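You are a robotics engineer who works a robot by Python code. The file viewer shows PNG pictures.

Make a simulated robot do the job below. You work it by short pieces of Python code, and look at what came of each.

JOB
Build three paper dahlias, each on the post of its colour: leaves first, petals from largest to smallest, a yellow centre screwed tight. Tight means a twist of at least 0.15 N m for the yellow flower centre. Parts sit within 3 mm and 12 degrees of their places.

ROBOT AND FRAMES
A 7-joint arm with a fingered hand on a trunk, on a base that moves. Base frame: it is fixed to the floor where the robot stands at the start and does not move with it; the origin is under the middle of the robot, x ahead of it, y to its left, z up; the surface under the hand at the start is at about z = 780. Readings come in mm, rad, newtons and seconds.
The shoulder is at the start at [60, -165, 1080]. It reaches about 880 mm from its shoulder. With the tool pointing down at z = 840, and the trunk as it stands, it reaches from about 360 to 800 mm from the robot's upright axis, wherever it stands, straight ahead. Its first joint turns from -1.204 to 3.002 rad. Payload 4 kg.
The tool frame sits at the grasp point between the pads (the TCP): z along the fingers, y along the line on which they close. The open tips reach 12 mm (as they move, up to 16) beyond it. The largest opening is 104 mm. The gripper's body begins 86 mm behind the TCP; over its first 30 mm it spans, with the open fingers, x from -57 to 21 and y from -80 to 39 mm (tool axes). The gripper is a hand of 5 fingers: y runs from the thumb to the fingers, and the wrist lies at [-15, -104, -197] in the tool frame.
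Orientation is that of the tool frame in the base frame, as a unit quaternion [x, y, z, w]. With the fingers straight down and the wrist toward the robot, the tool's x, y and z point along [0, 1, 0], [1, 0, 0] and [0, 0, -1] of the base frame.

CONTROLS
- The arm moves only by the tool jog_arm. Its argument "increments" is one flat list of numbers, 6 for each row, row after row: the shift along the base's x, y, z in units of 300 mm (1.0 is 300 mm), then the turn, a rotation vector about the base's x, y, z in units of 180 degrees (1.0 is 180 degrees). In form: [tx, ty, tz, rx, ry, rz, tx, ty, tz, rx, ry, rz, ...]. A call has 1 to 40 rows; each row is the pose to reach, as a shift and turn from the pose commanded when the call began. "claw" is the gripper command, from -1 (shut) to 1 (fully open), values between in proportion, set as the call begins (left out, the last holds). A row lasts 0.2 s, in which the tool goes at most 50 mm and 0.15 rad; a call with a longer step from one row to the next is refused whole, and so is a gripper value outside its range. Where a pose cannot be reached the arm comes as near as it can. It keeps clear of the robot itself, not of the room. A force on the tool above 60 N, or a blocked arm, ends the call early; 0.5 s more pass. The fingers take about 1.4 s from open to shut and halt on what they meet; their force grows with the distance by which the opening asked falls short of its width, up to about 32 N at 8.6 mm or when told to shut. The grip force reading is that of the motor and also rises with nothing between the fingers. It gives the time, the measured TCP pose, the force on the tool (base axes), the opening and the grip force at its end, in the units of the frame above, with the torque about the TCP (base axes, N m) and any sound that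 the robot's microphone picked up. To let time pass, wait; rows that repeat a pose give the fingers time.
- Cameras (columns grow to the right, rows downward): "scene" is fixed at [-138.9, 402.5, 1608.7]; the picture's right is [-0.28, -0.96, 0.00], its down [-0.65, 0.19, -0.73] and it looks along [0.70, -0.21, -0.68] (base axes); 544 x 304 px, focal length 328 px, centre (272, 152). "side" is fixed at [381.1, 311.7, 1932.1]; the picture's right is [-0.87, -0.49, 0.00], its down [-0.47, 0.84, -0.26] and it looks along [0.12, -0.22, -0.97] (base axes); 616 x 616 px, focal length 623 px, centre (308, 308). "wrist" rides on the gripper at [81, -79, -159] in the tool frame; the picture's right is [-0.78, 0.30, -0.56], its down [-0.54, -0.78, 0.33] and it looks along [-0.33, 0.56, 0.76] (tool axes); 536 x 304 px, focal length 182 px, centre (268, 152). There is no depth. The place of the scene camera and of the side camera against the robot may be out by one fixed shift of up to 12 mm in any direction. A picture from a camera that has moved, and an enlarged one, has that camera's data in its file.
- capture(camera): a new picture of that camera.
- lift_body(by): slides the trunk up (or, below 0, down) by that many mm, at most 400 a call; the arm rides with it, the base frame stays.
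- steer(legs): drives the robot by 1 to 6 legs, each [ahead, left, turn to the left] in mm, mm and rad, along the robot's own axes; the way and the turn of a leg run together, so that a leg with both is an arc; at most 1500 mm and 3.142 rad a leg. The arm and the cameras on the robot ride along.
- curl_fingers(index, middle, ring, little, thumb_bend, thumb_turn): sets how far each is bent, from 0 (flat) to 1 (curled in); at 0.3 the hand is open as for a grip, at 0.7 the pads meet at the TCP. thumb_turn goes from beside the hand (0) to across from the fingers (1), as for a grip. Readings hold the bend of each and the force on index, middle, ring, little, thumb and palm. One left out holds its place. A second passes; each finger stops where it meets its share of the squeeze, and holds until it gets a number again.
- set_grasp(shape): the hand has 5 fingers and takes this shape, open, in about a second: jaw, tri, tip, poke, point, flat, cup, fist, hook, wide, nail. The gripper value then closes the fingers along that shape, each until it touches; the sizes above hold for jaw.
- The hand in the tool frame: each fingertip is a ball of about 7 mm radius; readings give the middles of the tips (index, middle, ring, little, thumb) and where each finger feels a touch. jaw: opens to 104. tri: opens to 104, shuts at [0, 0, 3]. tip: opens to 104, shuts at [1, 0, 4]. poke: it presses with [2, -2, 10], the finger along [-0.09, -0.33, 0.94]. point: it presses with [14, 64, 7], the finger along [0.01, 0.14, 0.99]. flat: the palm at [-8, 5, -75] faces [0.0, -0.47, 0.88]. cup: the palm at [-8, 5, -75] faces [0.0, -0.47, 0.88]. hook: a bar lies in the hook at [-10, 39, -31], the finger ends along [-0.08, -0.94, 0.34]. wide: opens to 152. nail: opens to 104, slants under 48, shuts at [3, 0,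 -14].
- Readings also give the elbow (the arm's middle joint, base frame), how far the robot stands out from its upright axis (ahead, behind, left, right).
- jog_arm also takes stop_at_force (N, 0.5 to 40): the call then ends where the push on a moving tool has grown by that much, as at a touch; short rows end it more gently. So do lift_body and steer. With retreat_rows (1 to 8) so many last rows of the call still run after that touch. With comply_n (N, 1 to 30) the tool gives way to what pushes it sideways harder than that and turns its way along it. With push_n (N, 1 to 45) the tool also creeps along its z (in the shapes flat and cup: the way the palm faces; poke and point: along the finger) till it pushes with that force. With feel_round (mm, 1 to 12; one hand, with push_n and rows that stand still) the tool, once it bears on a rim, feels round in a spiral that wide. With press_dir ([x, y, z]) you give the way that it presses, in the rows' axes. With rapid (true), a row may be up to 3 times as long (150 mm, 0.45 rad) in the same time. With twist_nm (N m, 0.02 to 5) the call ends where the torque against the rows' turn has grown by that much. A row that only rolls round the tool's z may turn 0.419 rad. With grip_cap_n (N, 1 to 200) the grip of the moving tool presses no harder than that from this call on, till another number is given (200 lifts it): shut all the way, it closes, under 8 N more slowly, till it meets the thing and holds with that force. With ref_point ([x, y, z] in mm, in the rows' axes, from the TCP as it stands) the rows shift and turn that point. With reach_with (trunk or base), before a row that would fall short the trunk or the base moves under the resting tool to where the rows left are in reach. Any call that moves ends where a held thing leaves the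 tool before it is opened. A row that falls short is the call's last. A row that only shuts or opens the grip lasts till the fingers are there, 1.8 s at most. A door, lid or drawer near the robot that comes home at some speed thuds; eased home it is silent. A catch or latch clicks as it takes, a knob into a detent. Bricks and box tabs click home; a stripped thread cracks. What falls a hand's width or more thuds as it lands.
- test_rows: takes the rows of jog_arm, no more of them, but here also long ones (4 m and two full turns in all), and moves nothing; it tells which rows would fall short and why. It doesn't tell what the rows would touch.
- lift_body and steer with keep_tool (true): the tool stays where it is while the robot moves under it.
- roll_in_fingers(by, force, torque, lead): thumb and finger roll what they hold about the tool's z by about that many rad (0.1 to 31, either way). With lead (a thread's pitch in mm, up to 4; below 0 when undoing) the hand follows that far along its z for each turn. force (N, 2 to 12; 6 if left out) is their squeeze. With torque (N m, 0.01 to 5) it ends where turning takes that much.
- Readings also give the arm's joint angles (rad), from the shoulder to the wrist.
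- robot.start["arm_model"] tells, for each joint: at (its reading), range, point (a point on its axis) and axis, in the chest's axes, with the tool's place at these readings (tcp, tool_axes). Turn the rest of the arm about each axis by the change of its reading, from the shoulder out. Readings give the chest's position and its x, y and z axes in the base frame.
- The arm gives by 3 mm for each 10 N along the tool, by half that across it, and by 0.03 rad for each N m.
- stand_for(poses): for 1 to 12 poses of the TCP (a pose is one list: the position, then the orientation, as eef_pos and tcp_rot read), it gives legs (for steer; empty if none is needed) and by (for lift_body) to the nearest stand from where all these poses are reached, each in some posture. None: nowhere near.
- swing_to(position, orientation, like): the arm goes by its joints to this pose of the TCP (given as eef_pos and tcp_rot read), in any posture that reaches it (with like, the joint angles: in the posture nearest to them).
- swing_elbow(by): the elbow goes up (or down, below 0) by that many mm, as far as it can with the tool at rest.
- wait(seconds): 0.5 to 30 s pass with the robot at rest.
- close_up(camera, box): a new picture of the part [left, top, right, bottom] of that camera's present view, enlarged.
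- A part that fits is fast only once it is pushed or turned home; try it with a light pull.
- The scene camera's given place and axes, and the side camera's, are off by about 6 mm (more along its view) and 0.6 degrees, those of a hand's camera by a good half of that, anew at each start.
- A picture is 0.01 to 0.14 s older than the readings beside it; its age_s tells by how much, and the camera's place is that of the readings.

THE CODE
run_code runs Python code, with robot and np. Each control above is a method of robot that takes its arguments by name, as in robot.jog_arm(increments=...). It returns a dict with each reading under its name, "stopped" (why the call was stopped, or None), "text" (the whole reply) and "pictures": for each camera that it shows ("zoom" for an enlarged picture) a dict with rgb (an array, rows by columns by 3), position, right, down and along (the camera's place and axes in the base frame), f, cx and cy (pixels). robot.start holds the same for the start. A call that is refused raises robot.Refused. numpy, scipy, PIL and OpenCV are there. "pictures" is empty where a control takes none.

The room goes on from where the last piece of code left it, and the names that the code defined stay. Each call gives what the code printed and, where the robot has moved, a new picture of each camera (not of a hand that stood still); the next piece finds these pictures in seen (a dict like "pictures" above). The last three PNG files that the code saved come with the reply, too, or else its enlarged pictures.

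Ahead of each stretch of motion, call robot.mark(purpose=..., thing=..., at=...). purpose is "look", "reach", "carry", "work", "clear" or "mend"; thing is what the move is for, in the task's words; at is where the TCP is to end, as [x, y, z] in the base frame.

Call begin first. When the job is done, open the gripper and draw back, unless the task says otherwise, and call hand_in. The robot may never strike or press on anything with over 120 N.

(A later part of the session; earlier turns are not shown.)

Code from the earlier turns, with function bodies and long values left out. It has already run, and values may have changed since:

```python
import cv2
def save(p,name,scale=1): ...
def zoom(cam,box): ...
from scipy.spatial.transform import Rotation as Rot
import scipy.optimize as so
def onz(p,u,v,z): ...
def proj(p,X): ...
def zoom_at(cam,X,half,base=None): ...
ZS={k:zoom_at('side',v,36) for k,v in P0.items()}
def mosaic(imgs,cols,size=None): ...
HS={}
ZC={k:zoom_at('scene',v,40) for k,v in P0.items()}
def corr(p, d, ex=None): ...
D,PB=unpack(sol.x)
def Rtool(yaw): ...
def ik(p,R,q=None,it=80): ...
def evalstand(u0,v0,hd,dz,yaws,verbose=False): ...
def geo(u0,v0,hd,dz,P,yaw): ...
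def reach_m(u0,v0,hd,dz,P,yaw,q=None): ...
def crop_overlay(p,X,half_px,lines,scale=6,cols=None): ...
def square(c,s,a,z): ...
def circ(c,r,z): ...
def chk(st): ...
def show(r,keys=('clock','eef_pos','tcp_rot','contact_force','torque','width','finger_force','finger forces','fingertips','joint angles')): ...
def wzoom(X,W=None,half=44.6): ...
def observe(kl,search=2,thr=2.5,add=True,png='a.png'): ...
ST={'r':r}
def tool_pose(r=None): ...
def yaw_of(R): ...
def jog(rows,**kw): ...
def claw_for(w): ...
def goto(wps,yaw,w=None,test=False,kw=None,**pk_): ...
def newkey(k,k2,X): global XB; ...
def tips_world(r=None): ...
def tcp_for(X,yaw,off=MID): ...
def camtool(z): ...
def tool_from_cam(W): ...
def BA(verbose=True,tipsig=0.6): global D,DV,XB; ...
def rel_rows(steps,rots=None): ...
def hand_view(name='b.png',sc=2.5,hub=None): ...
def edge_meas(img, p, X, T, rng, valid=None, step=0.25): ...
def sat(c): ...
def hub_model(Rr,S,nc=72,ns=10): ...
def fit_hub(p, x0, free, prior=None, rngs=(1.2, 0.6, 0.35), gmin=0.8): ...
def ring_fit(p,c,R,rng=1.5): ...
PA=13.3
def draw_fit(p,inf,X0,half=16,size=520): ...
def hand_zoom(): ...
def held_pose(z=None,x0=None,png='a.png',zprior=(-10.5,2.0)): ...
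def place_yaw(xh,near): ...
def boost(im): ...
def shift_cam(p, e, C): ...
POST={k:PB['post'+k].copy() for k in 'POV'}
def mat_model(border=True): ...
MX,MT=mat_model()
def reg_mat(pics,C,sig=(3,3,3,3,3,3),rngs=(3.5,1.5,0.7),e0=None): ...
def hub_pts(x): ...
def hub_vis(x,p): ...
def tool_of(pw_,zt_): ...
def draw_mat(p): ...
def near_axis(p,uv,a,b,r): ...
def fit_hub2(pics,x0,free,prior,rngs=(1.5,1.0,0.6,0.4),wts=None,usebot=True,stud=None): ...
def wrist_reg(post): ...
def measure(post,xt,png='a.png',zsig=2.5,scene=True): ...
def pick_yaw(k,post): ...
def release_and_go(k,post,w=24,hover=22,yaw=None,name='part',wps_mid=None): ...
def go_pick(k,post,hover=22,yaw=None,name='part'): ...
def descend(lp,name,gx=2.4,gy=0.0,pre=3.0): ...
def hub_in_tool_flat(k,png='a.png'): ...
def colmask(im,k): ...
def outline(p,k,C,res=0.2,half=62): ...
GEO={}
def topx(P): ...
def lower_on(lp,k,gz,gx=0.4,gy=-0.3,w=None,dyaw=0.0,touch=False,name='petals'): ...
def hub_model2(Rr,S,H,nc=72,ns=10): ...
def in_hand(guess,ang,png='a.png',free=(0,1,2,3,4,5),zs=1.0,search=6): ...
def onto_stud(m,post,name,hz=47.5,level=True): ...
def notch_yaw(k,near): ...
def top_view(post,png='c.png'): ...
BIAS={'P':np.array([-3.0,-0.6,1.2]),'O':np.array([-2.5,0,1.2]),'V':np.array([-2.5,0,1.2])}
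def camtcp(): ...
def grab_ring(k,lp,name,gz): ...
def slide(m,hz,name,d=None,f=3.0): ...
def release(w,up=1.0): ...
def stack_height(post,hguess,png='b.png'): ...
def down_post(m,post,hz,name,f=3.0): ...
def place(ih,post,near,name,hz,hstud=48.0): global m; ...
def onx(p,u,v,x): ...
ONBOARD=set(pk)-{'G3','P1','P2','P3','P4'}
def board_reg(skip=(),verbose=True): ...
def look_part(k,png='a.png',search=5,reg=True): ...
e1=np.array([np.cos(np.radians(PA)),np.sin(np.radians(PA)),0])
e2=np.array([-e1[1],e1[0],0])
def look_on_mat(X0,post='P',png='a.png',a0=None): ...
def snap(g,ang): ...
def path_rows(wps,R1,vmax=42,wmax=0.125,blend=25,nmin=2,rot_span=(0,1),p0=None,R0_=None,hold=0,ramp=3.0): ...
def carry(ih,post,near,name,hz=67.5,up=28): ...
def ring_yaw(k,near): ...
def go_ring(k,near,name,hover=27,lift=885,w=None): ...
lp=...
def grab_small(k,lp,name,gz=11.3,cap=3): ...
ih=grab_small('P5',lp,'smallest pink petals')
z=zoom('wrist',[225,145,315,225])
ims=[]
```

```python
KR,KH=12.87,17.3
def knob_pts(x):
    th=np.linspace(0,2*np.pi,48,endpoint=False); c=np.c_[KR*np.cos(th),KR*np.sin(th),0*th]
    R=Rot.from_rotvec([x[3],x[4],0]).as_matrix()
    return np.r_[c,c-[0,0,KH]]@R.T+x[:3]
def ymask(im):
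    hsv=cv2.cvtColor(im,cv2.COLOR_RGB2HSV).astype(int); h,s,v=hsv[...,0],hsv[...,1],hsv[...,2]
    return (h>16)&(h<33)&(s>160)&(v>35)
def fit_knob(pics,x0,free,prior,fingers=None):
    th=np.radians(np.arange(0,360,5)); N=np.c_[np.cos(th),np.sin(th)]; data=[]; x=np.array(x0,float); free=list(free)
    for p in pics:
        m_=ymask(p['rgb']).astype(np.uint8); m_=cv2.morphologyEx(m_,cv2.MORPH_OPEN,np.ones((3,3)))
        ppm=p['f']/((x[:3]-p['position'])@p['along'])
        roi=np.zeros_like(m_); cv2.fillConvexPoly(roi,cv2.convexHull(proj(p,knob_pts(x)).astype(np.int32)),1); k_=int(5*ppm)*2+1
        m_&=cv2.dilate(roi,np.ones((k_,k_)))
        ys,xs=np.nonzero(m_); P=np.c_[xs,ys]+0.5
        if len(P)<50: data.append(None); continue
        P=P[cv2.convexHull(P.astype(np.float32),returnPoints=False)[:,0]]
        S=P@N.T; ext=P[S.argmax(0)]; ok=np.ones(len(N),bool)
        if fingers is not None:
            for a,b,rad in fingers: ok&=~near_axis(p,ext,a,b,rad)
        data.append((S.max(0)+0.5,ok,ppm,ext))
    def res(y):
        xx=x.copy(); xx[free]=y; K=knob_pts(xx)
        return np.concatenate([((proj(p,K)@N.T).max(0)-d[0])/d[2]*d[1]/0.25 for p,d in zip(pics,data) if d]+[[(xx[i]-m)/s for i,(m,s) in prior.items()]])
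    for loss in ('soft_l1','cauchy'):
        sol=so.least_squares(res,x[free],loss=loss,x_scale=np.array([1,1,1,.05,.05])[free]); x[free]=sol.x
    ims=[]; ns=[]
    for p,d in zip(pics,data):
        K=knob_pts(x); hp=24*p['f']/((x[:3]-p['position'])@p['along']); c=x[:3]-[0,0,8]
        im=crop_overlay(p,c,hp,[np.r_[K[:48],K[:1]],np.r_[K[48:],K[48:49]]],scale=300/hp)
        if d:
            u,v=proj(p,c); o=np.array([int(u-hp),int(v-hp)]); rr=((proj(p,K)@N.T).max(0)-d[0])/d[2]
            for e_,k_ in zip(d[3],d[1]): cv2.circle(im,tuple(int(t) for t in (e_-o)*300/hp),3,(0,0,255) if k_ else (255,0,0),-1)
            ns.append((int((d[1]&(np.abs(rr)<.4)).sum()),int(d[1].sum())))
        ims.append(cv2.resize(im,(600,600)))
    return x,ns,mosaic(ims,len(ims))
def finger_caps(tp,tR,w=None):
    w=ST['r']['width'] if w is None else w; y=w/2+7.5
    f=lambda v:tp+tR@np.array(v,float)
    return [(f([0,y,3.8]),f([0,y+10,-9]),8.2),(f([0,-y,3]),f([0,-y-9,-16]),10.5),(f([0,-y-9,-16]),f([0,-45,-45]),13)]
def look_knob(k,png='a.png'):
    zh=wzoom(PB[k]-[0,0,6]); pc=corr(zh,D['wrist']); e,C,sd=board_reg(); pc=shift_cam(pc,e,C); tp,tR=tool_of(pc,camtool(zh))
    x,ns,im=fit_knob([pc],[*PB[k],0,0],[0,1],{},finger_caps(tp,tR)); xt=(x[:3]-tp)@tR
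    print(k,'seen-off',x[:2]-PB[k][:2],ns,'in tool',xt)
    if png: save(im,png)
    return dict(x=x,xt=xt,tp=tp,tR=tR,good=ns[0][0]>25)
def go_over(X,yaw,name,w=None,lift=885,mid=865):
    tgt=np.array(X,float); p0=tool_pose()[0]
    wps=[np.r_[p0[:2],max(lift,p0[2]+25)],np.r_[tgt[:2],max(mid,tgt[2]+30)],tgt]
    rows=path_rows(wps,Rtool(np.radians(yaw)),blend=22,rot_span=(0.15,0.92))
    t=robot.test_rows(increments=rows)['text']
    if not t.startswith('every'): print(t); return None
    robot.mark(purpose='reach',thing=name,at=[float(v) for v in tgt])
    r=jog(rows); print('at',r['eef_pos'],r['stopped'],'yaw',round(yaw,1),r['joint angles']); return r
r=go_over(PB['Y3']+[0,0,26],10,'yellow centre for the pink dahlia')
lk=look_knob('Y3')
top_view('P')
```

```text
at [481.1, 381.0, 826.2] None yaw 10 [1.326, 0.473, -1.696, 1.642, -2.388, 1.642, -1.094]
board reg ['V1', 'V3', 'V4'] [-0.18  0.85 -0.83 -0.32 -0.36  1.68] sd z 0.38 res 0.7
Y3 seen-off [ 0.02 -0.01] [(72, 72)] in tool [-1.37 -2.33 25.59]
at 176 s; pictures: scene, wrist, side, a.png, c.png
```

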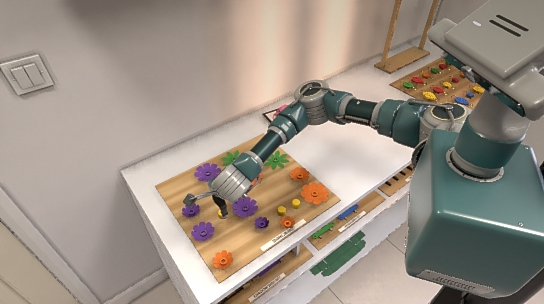

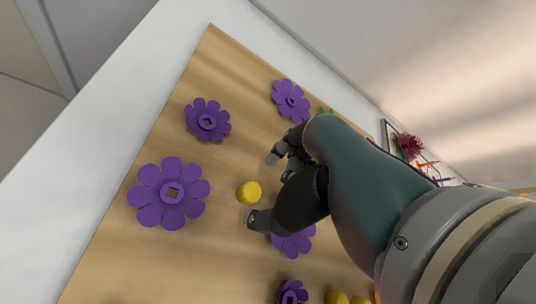

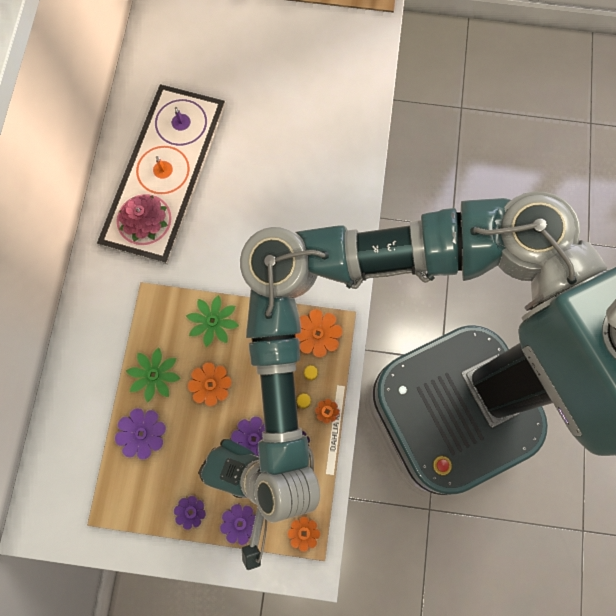

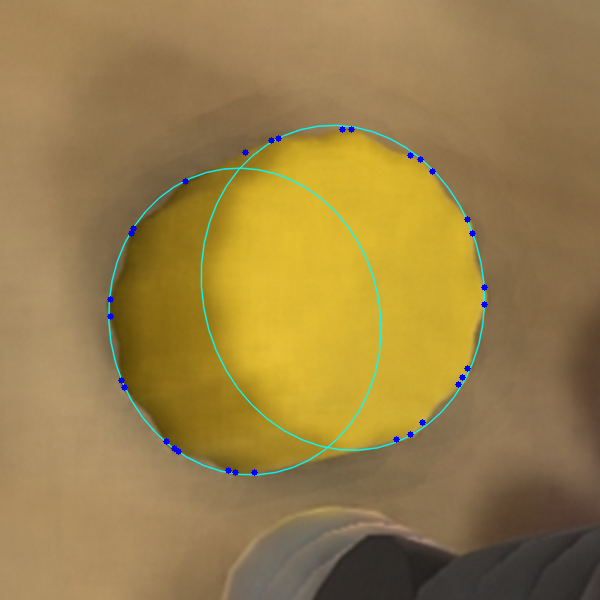

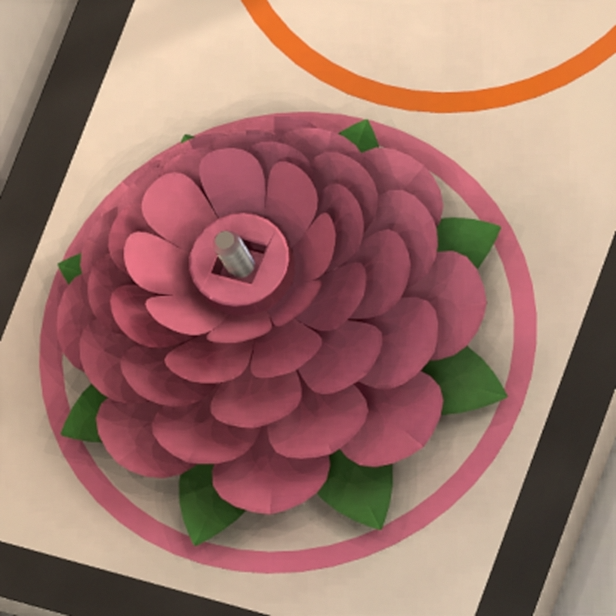

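```python
def grab_knob(k,lk,name,gz=-1.8):
    lower_on(lk,k,gz,w=38,name=name,gx=0.0,gy=0.0)
    r=jog(rel_rows([[0,0,0]]*4),claw=-1,grip_cap_n=6)
    print('shut',r['stopped'],r['width'],r['contact_force'],r['finger forces'],r.get('touch'),r['fingertips'][0],r['fingertips'][4])
    zh=hand_zoom(); pc=corr(zh,D['wrist']); e,C,sd=board_reg(); pc=shift_cam(pc,e,C); tp,tR=tool_of(pc,camtool(zh))
    x,ns,im=fit_knob([pc],[*(tp+tR@[0,0,gz])[:2],PB[k][2],0,0],[0,1,3,4],{3:(0,.05),4:(0,.05)},finger_caps(tp,tR)); xt=(x[:3]-tp)@tR
    print('knob in tool',xt,np.degrees(x[3:5]),ns); save(im,'a.png'); return xt
def measure_knob(post,xt,png='a.png',zsig=1.5,tsig=0.06,X0=None):
    pw,tp,tR,ew,i1=wrist_reg(post); X0=tp+tR@np.array(xt[:3]) if X0 is None else X0
    zs_=zoom_at('scene',(POST[post]+X0)/2+[0,0,8],40)
    es,i2=reg_mat([corr(zs_,D['scene'])],POST[post],sig=(2,2,2,.01,.01,.01)); ps=shift_cam(corr(zs_,D['scene']),es,POST[post])
    x,ns,im=fit_knob([pw,ps],[*X0,0,0],[0,1,2,3,4],{2:(X0[2],zsig),3:(0,tsig),4:(0,tsig)},finger_caps(tp,tR))
    bot=x[:3]+Rot.from_rotvec([x[3],x[4],0]).apply([0,0,-KH])-POST[post]
    print('reg',i1['n'],es[:3],'tool',tp-POST[post],'knob top',x[:3]-POST[post],'bottom',bot,'tilt',np.degrees(x[3:5]),ns,'in tool',(x[:3]-tp)@tR)
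    if png: save(im,png)
    return dict(x=x,xt=(x[:3]-tp)@tR,tp=tp,tR=tR,bot=bot,off=x[:3]-POST[post])
def carry_knob(xt,post,yaw,name):
    tgt=tcp_for(POST[post]+[0,0,53+8+KH]+BIAS[post],yaw,xt); p0=tool_pose()[0]; far=np.linalg.norm((tgt-p0)[:2])
    wps=[p0+[0,0,48],np.r_[p0[:2]+0.3*(tgt-p0)[:2],tgt[2]+18],np.r_[tgt[:2]-12*(tgt-p0)[:2]/far,tgt[2]+20],tgt]
    rows=path_rows(wps,Rtool(np.radians(yaw)),blend=40,rot_span=(0.12,0.9),vmax=36,ramp=5)
    t=robot.test_rows(increments=rows)['text']
    if not t.startswith('every'): print(t); return None
    robot.mark(purpose='carry',thing=name,at=[float(v) for v in tgt])
    r=jog(rows); print('over post',r['eef_pos'],r['stopped'],r['width'],r['finger forces'],r.get('touch'),r['joint angles']); return r
xk=grab_knob('Y3',lk,'yellow centre for the pink dahlia')
if np.linalg.norm(xk[:2])<3 and 20<ST['r']['width']<28:
    r=carry_knob(xk,'P',10,'yellow centre onto the pink stud')
    if r and not r['stopped']: mk=measure_knob('P',xk,png='b.png')
```

```text
down [479.3, 378.8, 799.5] [0.4, -0.4, 0.4] [0.0, 0.0, 0.0, 0.0, 0.0, 0.0] None None [-0.8, 26.4, 3.9] [-0.2, -27.4, 2.8]
shut None 21.9 [-0.5, -0.1, 0.4] [5.3, 0.1, 0.1, 0.0, 5.3, 0.0] [[1.4, 13.1, 3.5], None, None, None, [0.1, -11.8, 1.9]] [0.2, 17.8, 4.1] [-0.9, -16.7, 3.4]
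board reg ['V1', 'V3', 'V4'] [ 0.29  0.28 -0.47 -0.11 -0.05  1.37] sd z 0.34 res 0.2
knob in tool [-0.    2.   -2.72] [-1.27 -0.85] [(40, 41)]
over post [885.6, 43.2, 868.9] None 21.8 [5.1, 0.1, 0.1, 0.0, 5.1, 0.1] [[1.1, 13.0, 2.5], None, None, None, [1.1, -12.4, 2.2]] [1.332, 1.386, -1.62, 1.318, -2.11, 0.845, -2.133]
reg 451 [ 0.59 -0.49 -0.76] tool [-1.04 -0.35 76.61] knob top [ 0.18  1.16 80.03] bottom [ 0.52  0.32 62.76] tilt [-2.78 -1.12] [(43, 43), (19, 35)] in tool [ 1.29  1.5  -3.4 ]
at 186 s; pictures: scene, wrist, side, a.png, b.png
```

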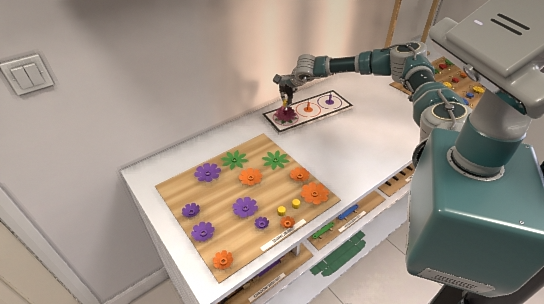

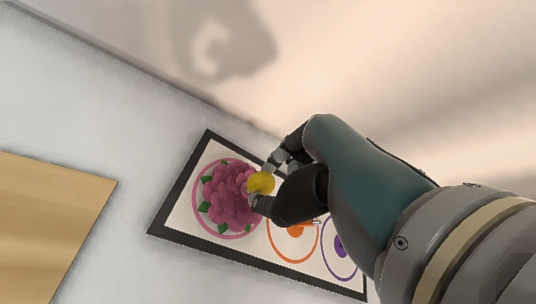

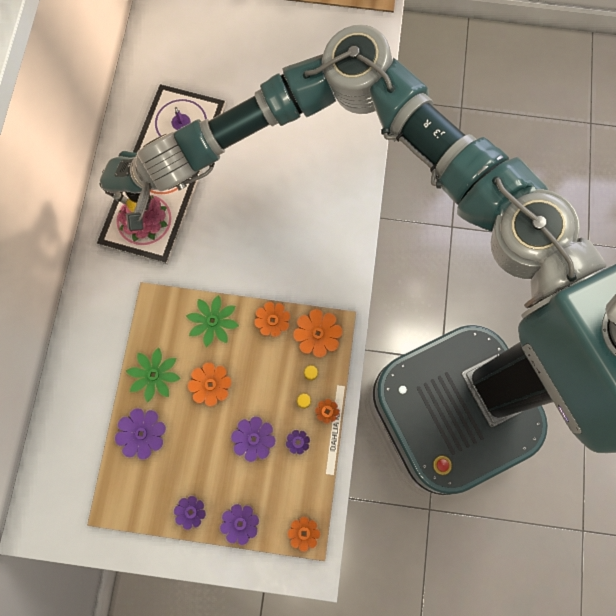

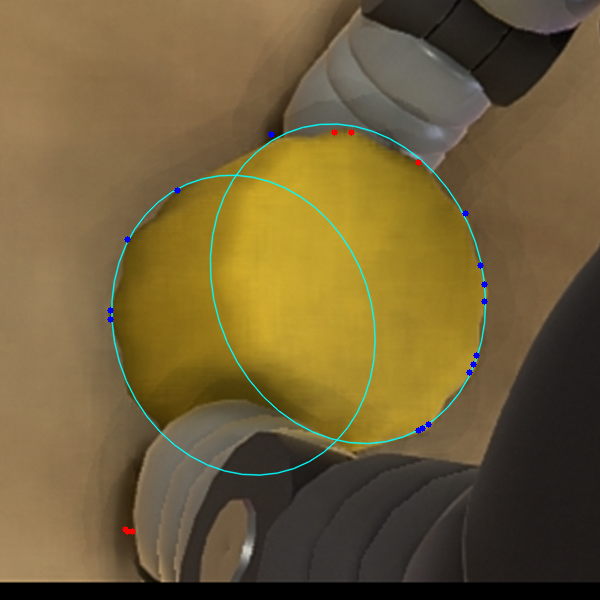

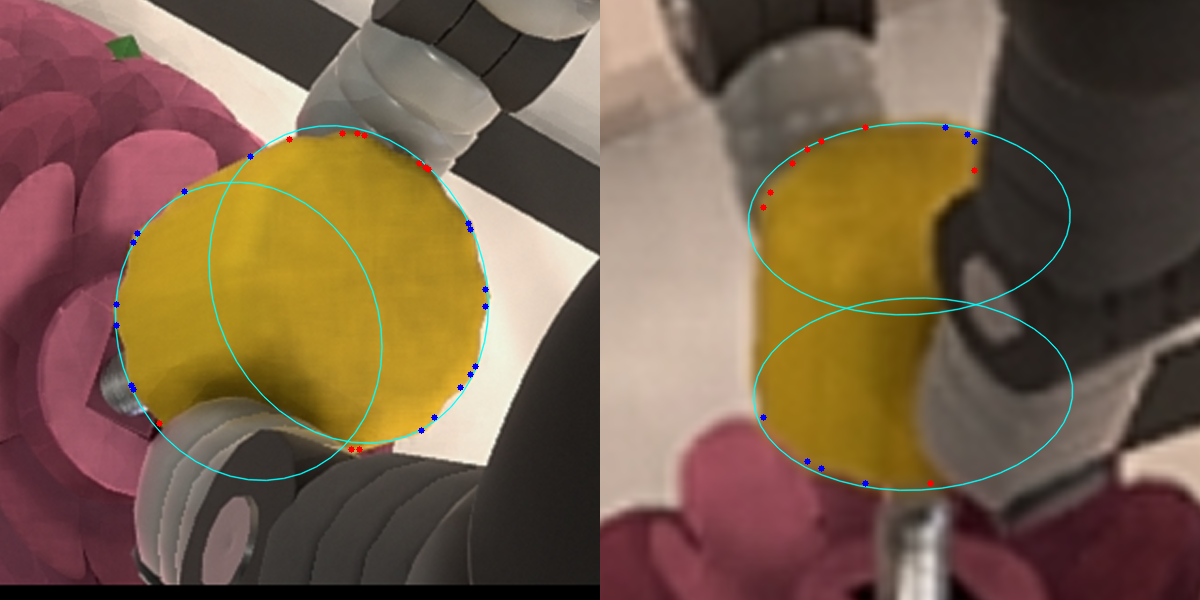

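```python
def knob_down(mk,name):
    d=np.r_[-(0.65*mk['bot'][:2]+0.35*mk['off'][:2]),0]; gap=mk['bot'][2]-53
    zz=[gap*0.2,gap*0.55,gap*0.85]+[gap+h for h in (0,1.2,2.4,3.6,4.8,6)]
    robot.mark(purpose='carry',thing=name,at=[float(v) for v in mk['tp']+d-[0,0,gap+2]])
    r=jog(rel_rows([d+[0,0,-h] for h in zz]),stop_at_force=2.5); print('knob down',r['stopped'],r['contact_force'],r['finger forces'],r.get('sound')); return r
r=knob_down(mk,'yellow centre onto the pink stud'); print(r['text'][-300:])
mk=measure_knob('P',mk['xt'],png='b.png')
```

```text
knob down stopped in row 9: the force on the tool changed by as much as was asked; the commanded pose now lies on the row's line, as far along as the tool got [0.1, 1.0, 1.1] [5.0, 0.1, 0.1, 0.1, 7.8, 0.1] None
73.0, 240.0, 240.0, 665.0]
chest position: [89.6, -48.1, 1178.6]
chest axes: [[0.5723, 0.82, -0.0018], [-0.82, 0.5723, 0.0042], [0.0044, -0.0009, 1.0]]
stopped in row 9: the force on the tool changed by as much as was asked; the commanded pose now lies on the row's line, as far along as the tool got
reg 404 [ 0.8  -0.15 -0.66] tool [-1.92 -0.55 60.46] knob top [-0.31  0.52 63.34] bottom [ 0.09 -0.13 46.06] tilt [-2.16 -1.3 ] [(46, 46), (22, 38)] in tool [ 0.79  1.79 -2.87]
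at 189 s; pictures: scene, wrist, side, b.png
```

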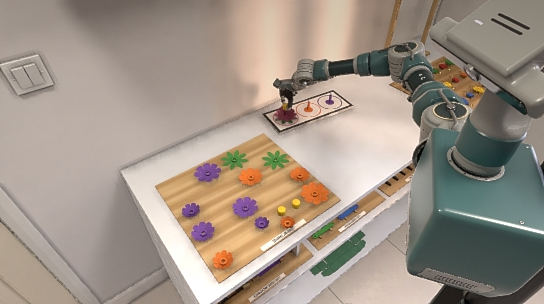

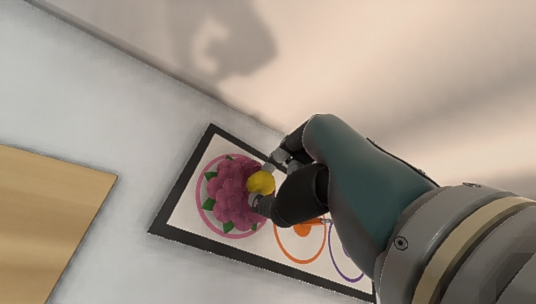

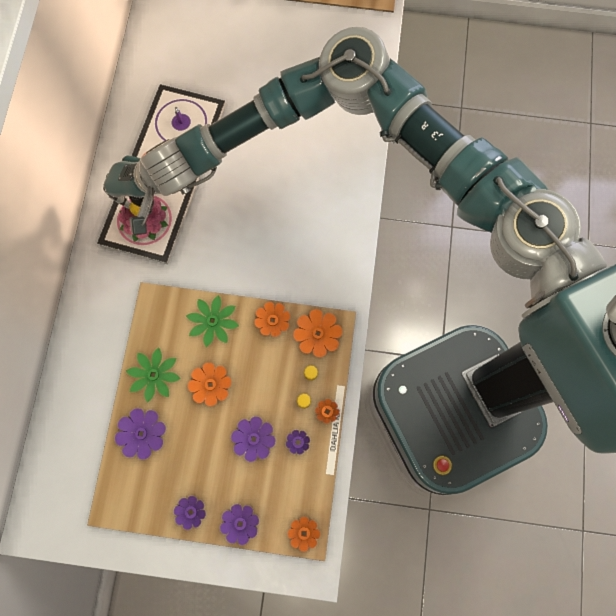

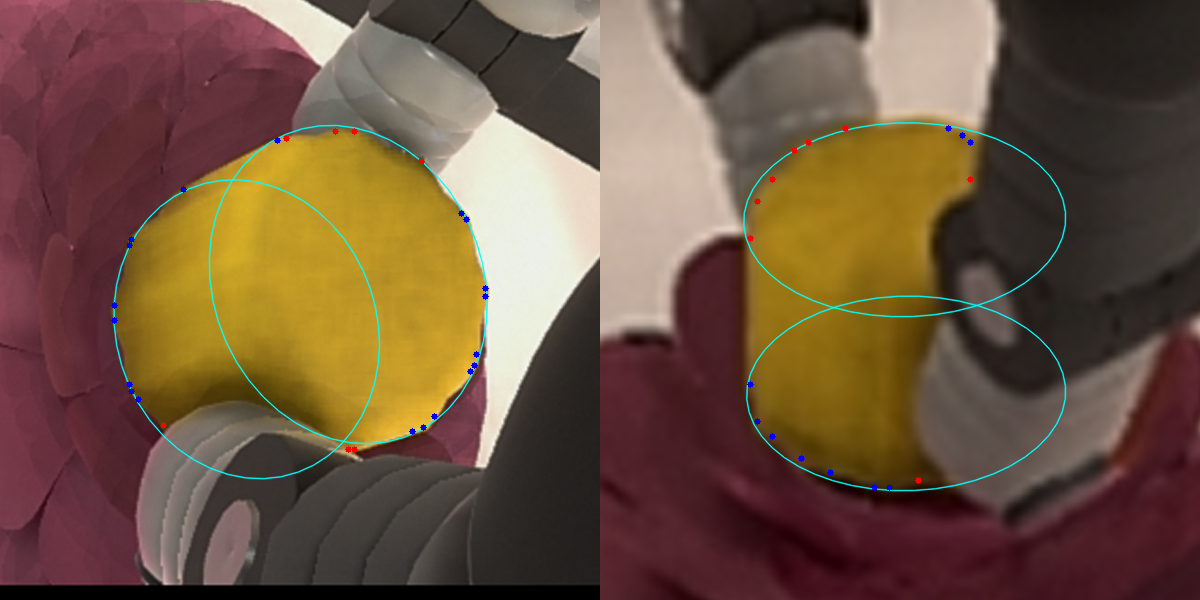

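```python
robot.mark(purpose='work',thing='yellow centre of the pink dahlia',at=[float(v) for v in mk['tp']+[0.8,0.3,3]])
r=jog(rel_rows([[0,0,0],[0,0,0.5],[0.5,0.2,2],[0.9,0.3,3]]),claw=claw_for(33)); show(r,('width','contact_force','finger forces'))
mk=measure_knob('P',mk['xt'],png='b.png',zsig=4,X0=mk['x'][:3]-[0,0,1])
```

```text
stopped: None
  width 35.0
  contact_force [0.8, 0.1, 0.0]
  finger forces [0.0, 0.0, 0.1, 0.1, 0.0, 0.0]
reg 402 [ 0.87 -0.16 -0.69] tool [-0.87 -0.41 62.93] knob top [-0.77  0.57 63.47] bottom [ 0.19 -0.12 46.21] tilt [-2.27 -3.2 ] [(64, 65), (25, 31)] in tool [ 0.95  0.27 -0.53]
at 191 s; pictures: scene, wrist, side, b.png
```

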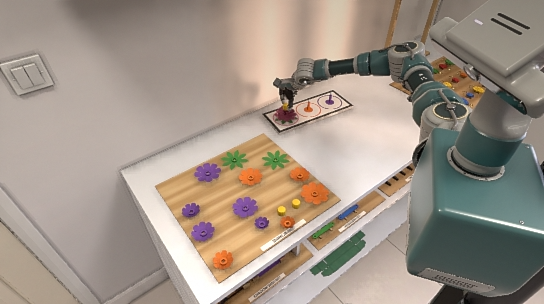

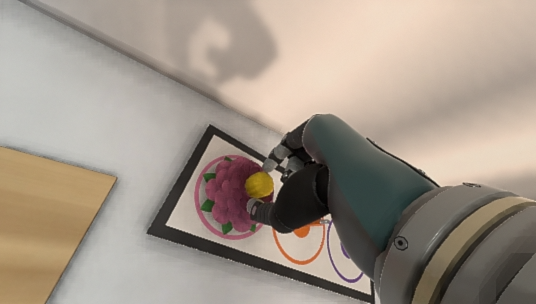

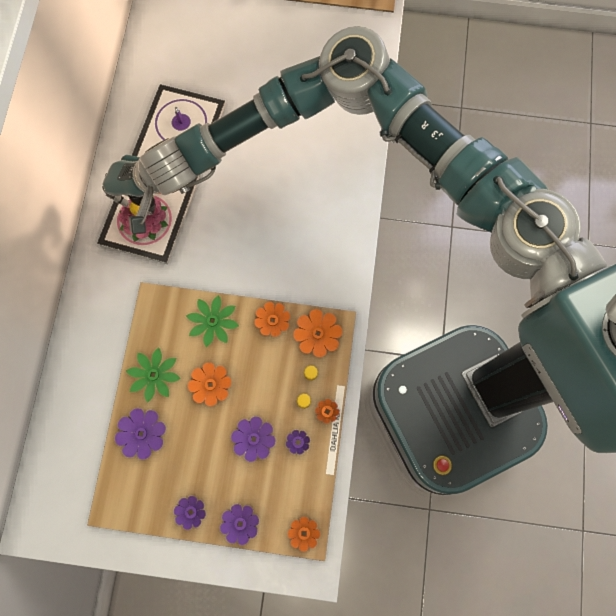

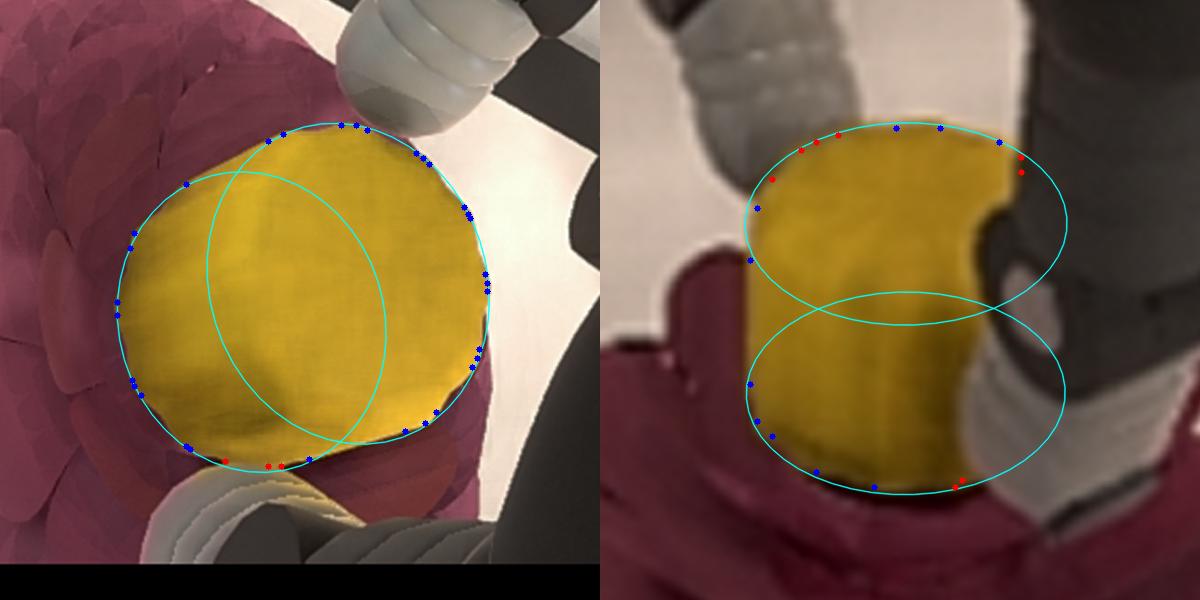

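```python
robot.mark(purpose='work',thing='screw the yellow centre of the pink dahlia',at=[float(v) for v in mk['tp']])
r=robot.roll_in_fingers(by=6.3,force=6,torque=0.2,lead=0.5); ST['r']=r; print(r['text'])
mk=measure_knob('P',mk['xt'],png='b.png',zsig=4,X0=mk['x'][:3]-[0,0,1])
```

```text
clock: 261.4
eef_pos: [883.7, 44.9, 854.7]
tcp_rot: [0.589, 0.808, 0.002, 0.003]
contact_force: [0.9, 0.5, 0.7]
torque: [-0.01, 0.0, -0.04]
width: 42.8
finger_force: 0.1
shape: tip
bend: [0.53, 0.93, 0.95, 0.96, 0.54, 1.0]
finger forces: [0.0, 0.0, 0.1, 0.0, 0.0, 0.0]
fingertips: [[-0.4, 29.2, 4.1], [-8.7, -3.2, -47.0], [-25.1, -7.1, -54.9], [-37.3, -8.4, -62.3], [-0.9, -29.1, 2.5]]
joint angles: [1.251, 1.391, -1.571, 1.293, -2.035, 0.737, -2.314]
elbow: [569.7, -214.5, 1156.0]
trunk travel left (down, up): [-674.0, 236.0]
robot x, y, heading: [82.3, -44.2, 0.965]
stands out: [579.0, 240.0, 240.0, 667.0]
chest position: [90.0, -48.5, 1178.6]
chest axes: [[0.5724, 0.82, -0.0016], [-0.82, 0.5724, 0.0046], [0.0047, -0.0013, 1.0]]
fingers rolled: 6.196
strokes: 11
stopped: it turns too hard, or the strokes slip, at about 0.00 N m
reg 54 [ 0.21 -1.87 -1.65] tool [-3.67 -0.83 64.57] knob top [16.64  2.8  30.47] bottom [ 9.52 15.46 21.07] tilt [49.73 28.  ] [(17, 72), (19, 72)] in tool [-2.35 20.31 34.21]
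at 261 s; pictures: scene, wrist, side, b.png
```

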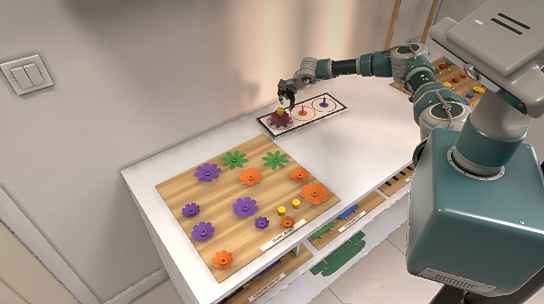

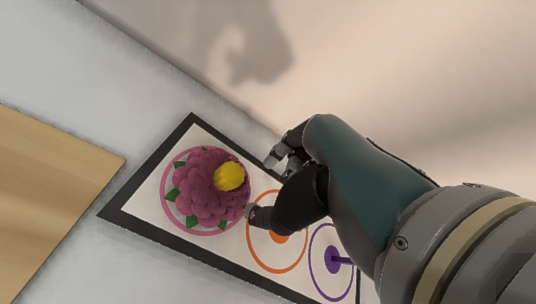

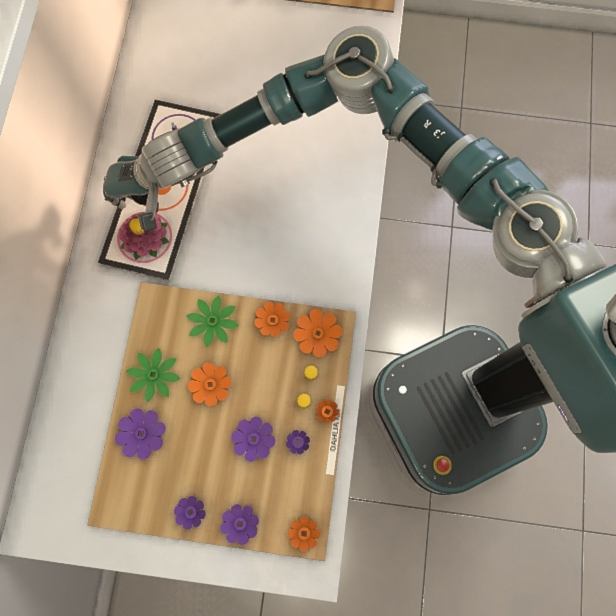

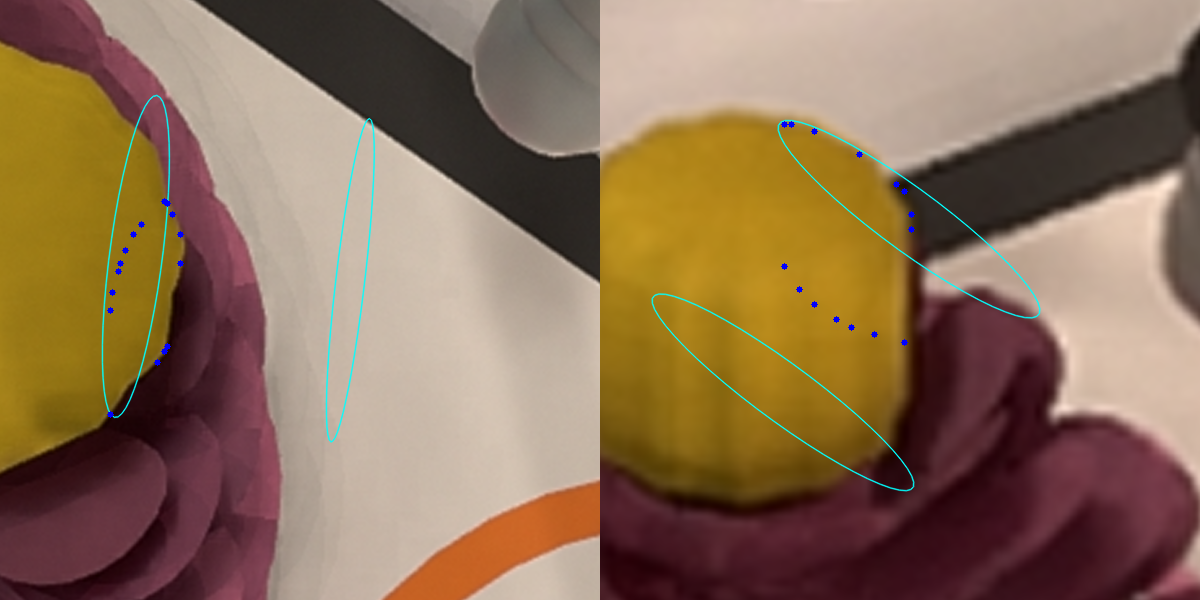

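```python
POST_ORIG={k:v.copy() for k,v in POST.items()}; PA_ORIG=PA
def set_mat(cO,ang):
    global PA,MX,MT,e1,e2
    PA=float(ang); a=np.radians(PA); e1=np.array([np.cos(a),np.sin(a),0]); e2=np.array([-e1[1],e1[0],0])
    cO=np.array([cO[0],cO[1],POST_ORIG['O'][2]])
    POST['O']=cO; POST['P']=cO+112.26*e2; POST['V']=cO-112.26*e2
    MX,MT=mat_model()
def track_mat(rngs=(6,3.5,1.5,0.7),cams=('side','scene'),verbose=True):
    pics=[]
    if 'side' in cams: pics.append(shift_cam(corr(zoom('side',[85,80,285,280]),D['side']),np.zeros(6),POST['O']))
    if 'scene' in cams: pics.append(shift_cam(corr(zoom('scene',[250,83,358,143.4]),D['scene']),[0.8,-0.3,-0.65,0,0,0],POST['O']))
    e,inf=reg_mat(pics,POST['O'],sig=(30,30,.01,.01,.01,100),rngs=rngs)
    # camera moved by e  <=> mat moved by inverse
    Rz=Rot.from_rotvec([0,0,-e[5]*1e-3]); cO=POST['O']-Rz.apply([e[0],e[1],0]); set_mat(cO,PA-np.degrees(e[5]*1e-3))
    if verbose: print('mat',inf['n'],inf['tot'],'angle',round(PA,2),'shift from start: P',(POST['P']-POST_ORIG['P'])[:2],'O',(POST['O']-POST_ORIG['O'])[:2],'V',(POST['V']-POST_ORIG['V'])[:2])
    return pics
sc_=corr(seen['scene'],D['scene'])
Vn=onz(sc_,324,104.5,791.07); On=onz(sc_,303,113.5,791.07); print(Vn,On)
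zs=corr(zoom('side',[85,80,285,280]),D['side']); save(zs,'a.png',1.5)
```

```text
[ 931.2  -142.26  791.07] [895.58 -32.73 791.07]
at 261 s; pictures: a.png
```

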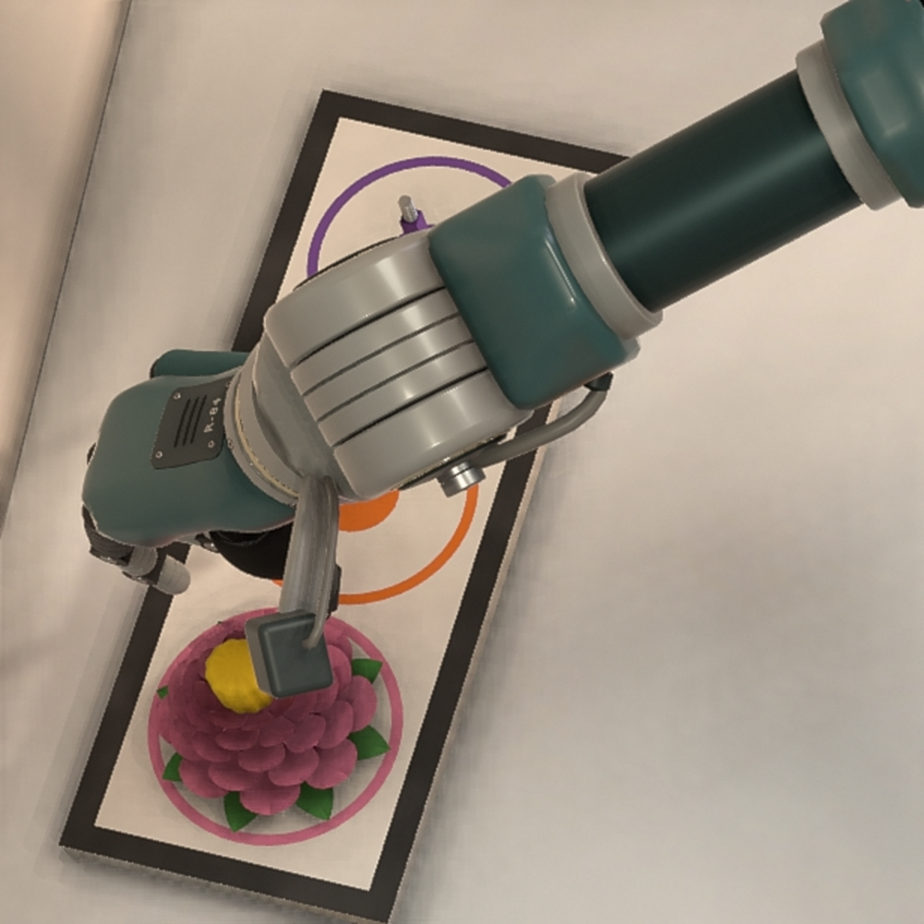

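```python
import inspect, time
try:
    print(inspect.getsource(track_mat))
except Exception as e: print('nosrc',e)
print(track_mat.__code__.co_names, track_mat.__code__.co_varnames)
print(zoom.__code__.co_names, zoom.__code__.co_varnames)
print(zs.keys(), zs['rgb'].shape, zs['f'], zs['cx'], zs['cy'])
pts={'farV':(323,90),'farP':(60,845),'nearP':(388,922),'ifarV':(339,117),'ifarP':(95,827),'inearP':(370,891)}
W={k:onz(zs,u/1.5,v/1.5,791.07) for k,(u,v) in pts.items()}
for k,v in W.items(): print(k,np.round(v,1))
d=W['farP']-W['farV']; print(np.linalg.norm(d), np.degrees(np.arctan2(d[1],d[0]))-90)
d=W['ifarP']-W['ifarV']; print(np.linalg.norm(d), np.degrees(np.arctan2(d[1],d[0]))-90)
print('centre',(W['farV']+W['nearP'])/2,(W['ifarV']+W['inearP'])/2)
```

```text
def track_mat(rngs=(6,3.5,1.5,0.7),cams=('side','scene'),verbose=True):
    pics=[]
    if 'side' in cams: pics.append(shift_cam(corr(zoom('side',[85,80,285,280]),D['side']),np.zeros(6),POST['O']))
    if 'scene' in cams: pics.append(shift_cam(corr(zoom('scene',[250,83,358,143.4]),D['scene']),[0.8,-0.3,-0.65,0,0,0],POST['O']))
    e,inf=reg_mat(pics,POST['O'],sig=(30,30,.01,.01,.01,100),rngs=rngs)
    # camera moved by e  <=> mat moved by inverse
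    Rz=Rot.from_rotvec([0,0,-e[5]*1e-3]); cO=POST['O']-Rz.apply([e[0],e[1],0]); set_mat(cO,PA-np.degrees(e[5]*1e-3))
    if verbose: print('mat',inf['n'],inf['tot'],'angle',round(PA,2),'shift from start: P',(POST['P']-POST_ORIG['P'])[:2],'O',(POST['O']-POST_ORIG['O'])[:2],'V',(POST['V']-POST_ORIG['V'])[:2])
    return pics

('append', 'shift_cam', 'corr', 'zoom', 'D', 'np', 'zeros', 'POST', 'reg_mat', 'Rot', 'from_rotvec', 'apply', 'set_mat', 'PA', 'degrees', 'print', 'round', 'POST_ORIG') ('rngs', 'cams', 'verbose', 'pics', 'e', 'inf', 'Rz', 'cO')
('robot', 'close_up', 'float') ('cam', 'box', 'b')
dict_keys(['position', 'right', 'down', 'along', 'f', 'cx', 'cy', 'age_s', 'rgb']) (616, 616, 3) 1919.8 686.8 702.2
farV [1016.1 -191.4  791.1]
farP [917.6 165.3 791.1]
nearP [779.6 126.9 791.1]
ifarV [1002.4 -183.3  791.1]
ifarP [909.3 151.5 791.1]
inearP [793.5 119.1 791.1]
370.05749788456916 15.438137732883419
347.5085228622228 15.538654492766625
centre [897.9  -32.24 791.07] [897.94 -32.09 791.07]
at 261 s; pictures: none, as the robot has not moved
```

```python
set_mat(np.array([897.9,-32.2,791.07]),15.5)
pics=track_mat()
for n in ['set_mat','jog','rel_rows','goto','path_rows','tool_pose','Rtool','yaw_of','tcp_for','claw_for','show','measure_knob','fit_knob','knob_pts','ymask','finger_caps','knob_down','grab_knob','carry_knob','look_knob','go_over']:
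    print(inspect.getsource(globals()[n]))
```

```text
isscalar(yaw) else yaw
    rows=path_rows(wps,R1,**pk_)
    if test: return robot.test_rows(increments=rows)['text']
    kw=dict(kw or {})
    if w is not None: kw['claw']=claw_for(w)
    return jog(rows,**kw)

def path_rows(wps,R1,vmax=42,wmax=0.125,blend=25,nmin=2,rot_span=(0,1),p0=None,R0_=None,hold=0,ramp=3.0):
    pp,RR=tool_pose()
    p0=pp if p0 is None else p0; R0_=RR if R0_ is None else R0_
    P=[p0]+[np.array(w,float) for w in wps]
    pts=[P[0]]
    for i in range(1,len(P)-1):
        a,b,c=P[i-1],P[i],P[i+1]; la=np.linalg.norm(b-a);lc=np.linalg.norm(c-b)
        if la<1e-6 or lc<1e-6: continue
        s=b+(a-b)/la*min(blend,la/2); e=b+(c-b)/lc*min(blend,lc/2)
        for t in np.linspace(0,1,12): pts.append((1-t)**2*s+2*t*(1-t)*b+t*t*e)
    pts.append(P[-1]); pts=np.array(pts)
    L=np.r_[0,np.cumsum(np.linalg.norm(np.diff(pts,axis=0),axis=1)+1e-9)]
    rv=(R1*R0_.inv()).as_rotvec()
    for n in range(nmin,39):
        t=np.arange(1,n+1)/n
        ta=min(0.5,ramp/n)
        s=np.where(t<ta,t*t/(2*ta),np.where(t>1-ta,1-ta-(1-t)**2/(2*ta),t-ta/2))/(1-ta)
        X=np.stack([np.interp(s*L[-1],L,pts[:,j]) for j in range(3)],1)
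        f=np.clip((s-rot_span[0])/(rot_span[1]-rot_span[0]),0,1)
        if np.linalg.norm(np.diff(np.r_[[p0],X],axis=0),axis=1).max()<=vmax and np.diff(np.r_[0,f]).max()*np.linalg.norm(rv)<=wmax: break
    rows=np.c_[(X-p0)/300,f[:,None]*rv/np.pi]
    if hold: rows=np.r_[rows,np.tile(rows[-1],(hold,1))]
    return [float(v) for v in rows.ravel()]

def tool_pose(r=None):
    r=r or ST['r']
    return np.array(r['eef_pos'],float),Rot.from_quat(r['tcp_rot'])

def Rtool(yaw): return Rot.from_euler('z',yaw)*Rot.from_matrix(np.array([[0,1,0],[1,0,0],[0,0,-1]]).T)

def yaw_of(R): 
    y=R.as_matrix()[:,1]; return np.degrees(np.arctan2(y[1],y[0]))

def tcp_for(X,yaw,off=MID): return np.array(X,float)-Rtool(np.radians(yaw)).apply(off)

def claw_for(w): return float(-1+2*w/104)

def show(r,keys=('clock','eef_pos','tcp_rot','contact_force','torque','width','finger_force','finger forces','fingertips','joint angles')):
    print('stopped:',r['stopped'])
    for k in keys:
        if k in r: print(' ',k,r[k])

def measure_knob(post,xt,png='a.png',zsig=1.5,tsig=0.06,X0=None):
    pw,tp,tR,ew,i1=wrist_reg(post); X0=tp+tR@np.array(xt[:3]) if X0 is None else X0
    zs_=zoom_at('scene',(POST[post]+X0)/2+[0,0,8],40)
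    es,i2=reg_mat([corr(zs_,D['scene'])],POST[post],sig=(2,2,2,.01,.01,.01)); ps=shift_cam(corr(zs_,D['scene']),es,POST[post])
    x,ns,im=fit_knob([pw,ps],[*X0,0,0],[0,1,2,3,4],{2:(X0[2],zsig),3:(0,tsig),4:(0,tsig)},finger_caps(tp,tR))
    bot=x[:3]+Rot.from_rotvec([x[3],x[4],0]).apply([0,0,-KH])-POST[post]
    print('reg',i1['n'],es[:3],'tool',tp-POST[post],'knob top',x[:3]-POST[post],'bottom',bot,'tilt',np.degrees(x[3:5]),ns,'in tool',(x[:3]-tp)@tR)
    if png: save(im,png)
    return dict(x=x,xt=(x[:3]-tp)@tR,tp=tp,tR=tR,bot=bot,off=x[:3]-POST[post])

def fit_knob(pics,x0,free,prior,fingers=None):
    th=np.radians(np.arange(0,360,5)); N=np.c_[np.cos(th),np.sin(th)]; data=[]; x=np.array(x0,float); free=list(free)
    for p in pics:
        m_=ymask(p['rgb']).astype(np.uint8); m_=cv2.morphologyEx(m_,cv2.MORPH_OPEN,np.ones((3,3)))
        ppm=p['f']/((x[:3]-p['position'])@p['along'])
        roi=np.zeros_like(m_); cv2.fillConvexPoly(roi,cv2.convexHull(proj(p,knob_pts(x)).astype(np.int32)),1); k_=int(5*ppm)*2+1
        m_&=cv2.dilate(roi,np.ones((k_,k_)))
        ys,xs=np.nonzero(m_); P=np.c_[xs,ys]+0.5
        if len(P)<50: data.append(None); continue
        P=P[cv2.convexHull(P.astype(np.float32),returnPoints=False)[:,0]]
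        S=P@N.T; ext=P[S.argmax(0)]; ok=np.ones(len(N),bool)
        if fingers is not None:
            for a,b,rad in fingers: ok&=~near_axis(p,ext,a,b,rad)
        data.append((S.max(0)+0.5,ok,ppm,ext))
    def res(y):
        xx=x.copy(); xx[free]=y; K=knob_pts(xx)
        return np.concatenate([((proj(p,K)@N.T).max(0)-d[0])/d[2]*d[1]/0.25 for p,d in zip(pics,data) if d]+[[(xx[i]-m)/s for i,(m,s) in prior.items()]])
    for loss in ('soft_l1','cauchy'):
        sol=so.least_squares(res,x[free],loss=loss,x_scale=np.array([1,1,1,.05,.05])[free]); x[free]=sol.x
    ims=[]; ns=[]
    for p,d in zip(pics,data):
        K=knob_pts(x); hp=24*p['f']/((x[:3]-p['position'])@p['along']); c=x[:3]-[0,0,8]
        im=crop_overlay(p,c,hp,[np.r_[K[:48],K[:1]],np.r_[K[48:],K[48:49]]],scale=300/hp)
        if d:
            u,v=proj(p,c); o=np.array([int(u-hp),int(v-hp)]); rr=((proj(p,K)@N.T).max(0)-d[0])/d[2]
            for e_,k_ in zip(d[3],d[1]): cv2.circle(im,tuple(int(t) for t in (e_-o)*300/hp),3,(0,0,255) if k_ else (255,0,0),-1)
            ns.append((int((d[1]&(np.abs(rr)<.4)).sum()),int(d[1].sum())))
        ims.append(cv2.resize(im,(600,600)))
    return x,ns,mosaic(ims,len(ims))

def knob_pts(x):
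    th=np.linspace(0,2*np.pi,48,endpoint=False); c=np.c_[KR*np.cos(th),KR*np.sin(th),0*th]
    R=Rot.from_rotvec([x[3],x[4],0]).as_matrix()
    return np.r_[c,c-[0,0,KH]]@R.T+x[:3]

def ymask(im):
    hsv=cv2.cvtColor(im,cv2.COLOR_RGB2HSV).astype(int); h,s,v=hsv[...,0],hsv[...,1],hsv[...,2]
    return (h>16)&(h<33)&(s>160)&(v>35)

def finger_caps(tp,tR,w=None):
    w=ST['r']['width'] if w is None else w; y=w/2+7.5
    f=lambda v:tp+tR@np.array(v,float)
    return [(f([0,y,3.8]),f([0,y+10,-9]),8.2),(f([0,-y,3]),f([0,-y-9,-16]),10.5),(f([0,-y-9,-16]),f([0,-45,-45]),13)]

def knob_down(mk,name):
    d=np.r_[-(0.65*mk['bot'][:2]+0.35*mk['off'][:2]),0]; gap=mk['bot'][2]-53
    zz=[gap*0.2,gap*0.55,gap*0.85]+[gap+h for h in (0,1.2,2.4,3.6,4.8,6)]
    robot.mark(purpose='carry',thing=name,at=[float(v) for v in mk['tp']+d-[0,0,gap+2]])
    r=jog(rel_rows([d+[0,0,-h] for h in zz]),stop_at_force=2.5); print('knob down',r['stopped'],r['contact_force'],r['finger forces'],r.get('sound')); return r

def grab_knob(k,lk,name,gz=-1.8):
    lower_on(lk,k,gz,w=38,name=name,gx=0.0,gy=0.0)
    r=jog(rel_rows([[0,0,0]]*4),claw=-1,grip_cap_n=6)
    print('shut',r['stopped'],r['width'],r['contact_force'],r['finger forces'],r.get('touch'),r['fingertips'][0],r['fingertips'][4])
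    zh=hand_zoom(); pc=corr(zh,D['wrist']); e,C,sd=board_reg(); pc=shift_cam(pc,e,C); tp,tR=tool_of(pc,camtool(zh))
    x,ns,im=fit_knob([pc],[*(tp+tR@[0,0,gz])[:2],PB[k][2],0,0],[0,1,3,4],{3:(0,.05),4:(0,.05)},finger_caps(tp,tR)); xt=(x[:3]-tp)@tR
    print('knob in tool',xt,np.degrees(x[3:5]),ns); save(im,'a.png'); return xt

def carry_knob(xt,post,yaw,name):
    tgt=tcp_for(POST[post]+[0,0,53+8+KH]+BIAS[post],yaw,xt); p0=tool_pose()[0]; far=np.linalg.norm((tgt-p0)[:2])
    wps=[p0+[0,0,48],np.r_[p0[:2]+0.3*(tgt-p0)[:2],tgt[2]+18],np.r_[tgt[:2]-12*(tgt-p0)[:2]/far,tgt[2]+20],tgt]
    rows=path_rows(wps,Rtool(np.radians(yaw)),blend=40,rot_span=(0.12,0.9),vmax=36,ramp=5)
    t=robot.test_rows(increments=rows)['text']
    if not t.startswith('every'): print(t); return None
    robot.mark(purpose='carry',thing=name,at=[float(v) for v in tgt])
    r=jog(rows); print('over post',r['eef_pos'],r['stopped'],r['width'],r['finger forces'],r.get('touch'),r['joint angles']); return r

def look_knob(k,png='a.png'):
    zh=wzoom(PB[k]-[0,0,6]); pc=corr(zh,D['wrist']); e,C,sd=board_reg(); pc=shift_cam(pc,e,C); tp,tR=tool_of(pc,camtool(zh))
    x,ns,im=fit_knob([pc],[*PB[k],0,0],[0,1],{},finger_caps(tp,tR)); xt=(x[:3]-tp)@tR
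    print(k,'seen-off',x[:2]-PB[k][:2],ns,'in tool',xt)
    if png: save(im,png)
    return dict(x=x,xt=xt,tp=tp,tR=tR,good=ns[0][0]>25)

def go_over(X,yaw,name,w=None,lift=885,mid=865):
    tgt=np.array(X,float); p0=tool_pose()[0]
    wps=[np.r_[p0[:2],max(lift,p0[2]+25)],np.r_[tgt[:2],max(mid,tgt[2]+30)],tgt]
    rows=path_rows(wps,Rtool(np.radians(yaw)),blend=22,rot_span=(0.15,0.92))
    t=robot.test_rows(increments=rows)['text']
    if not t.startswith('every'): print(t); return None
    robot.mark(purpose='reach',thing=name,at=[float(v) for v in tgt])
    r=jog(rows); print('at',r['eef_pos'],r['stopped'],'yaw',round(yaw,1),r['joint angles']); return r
at 261 s; pictures: 547_zoom.png, 548_zoom.png
```

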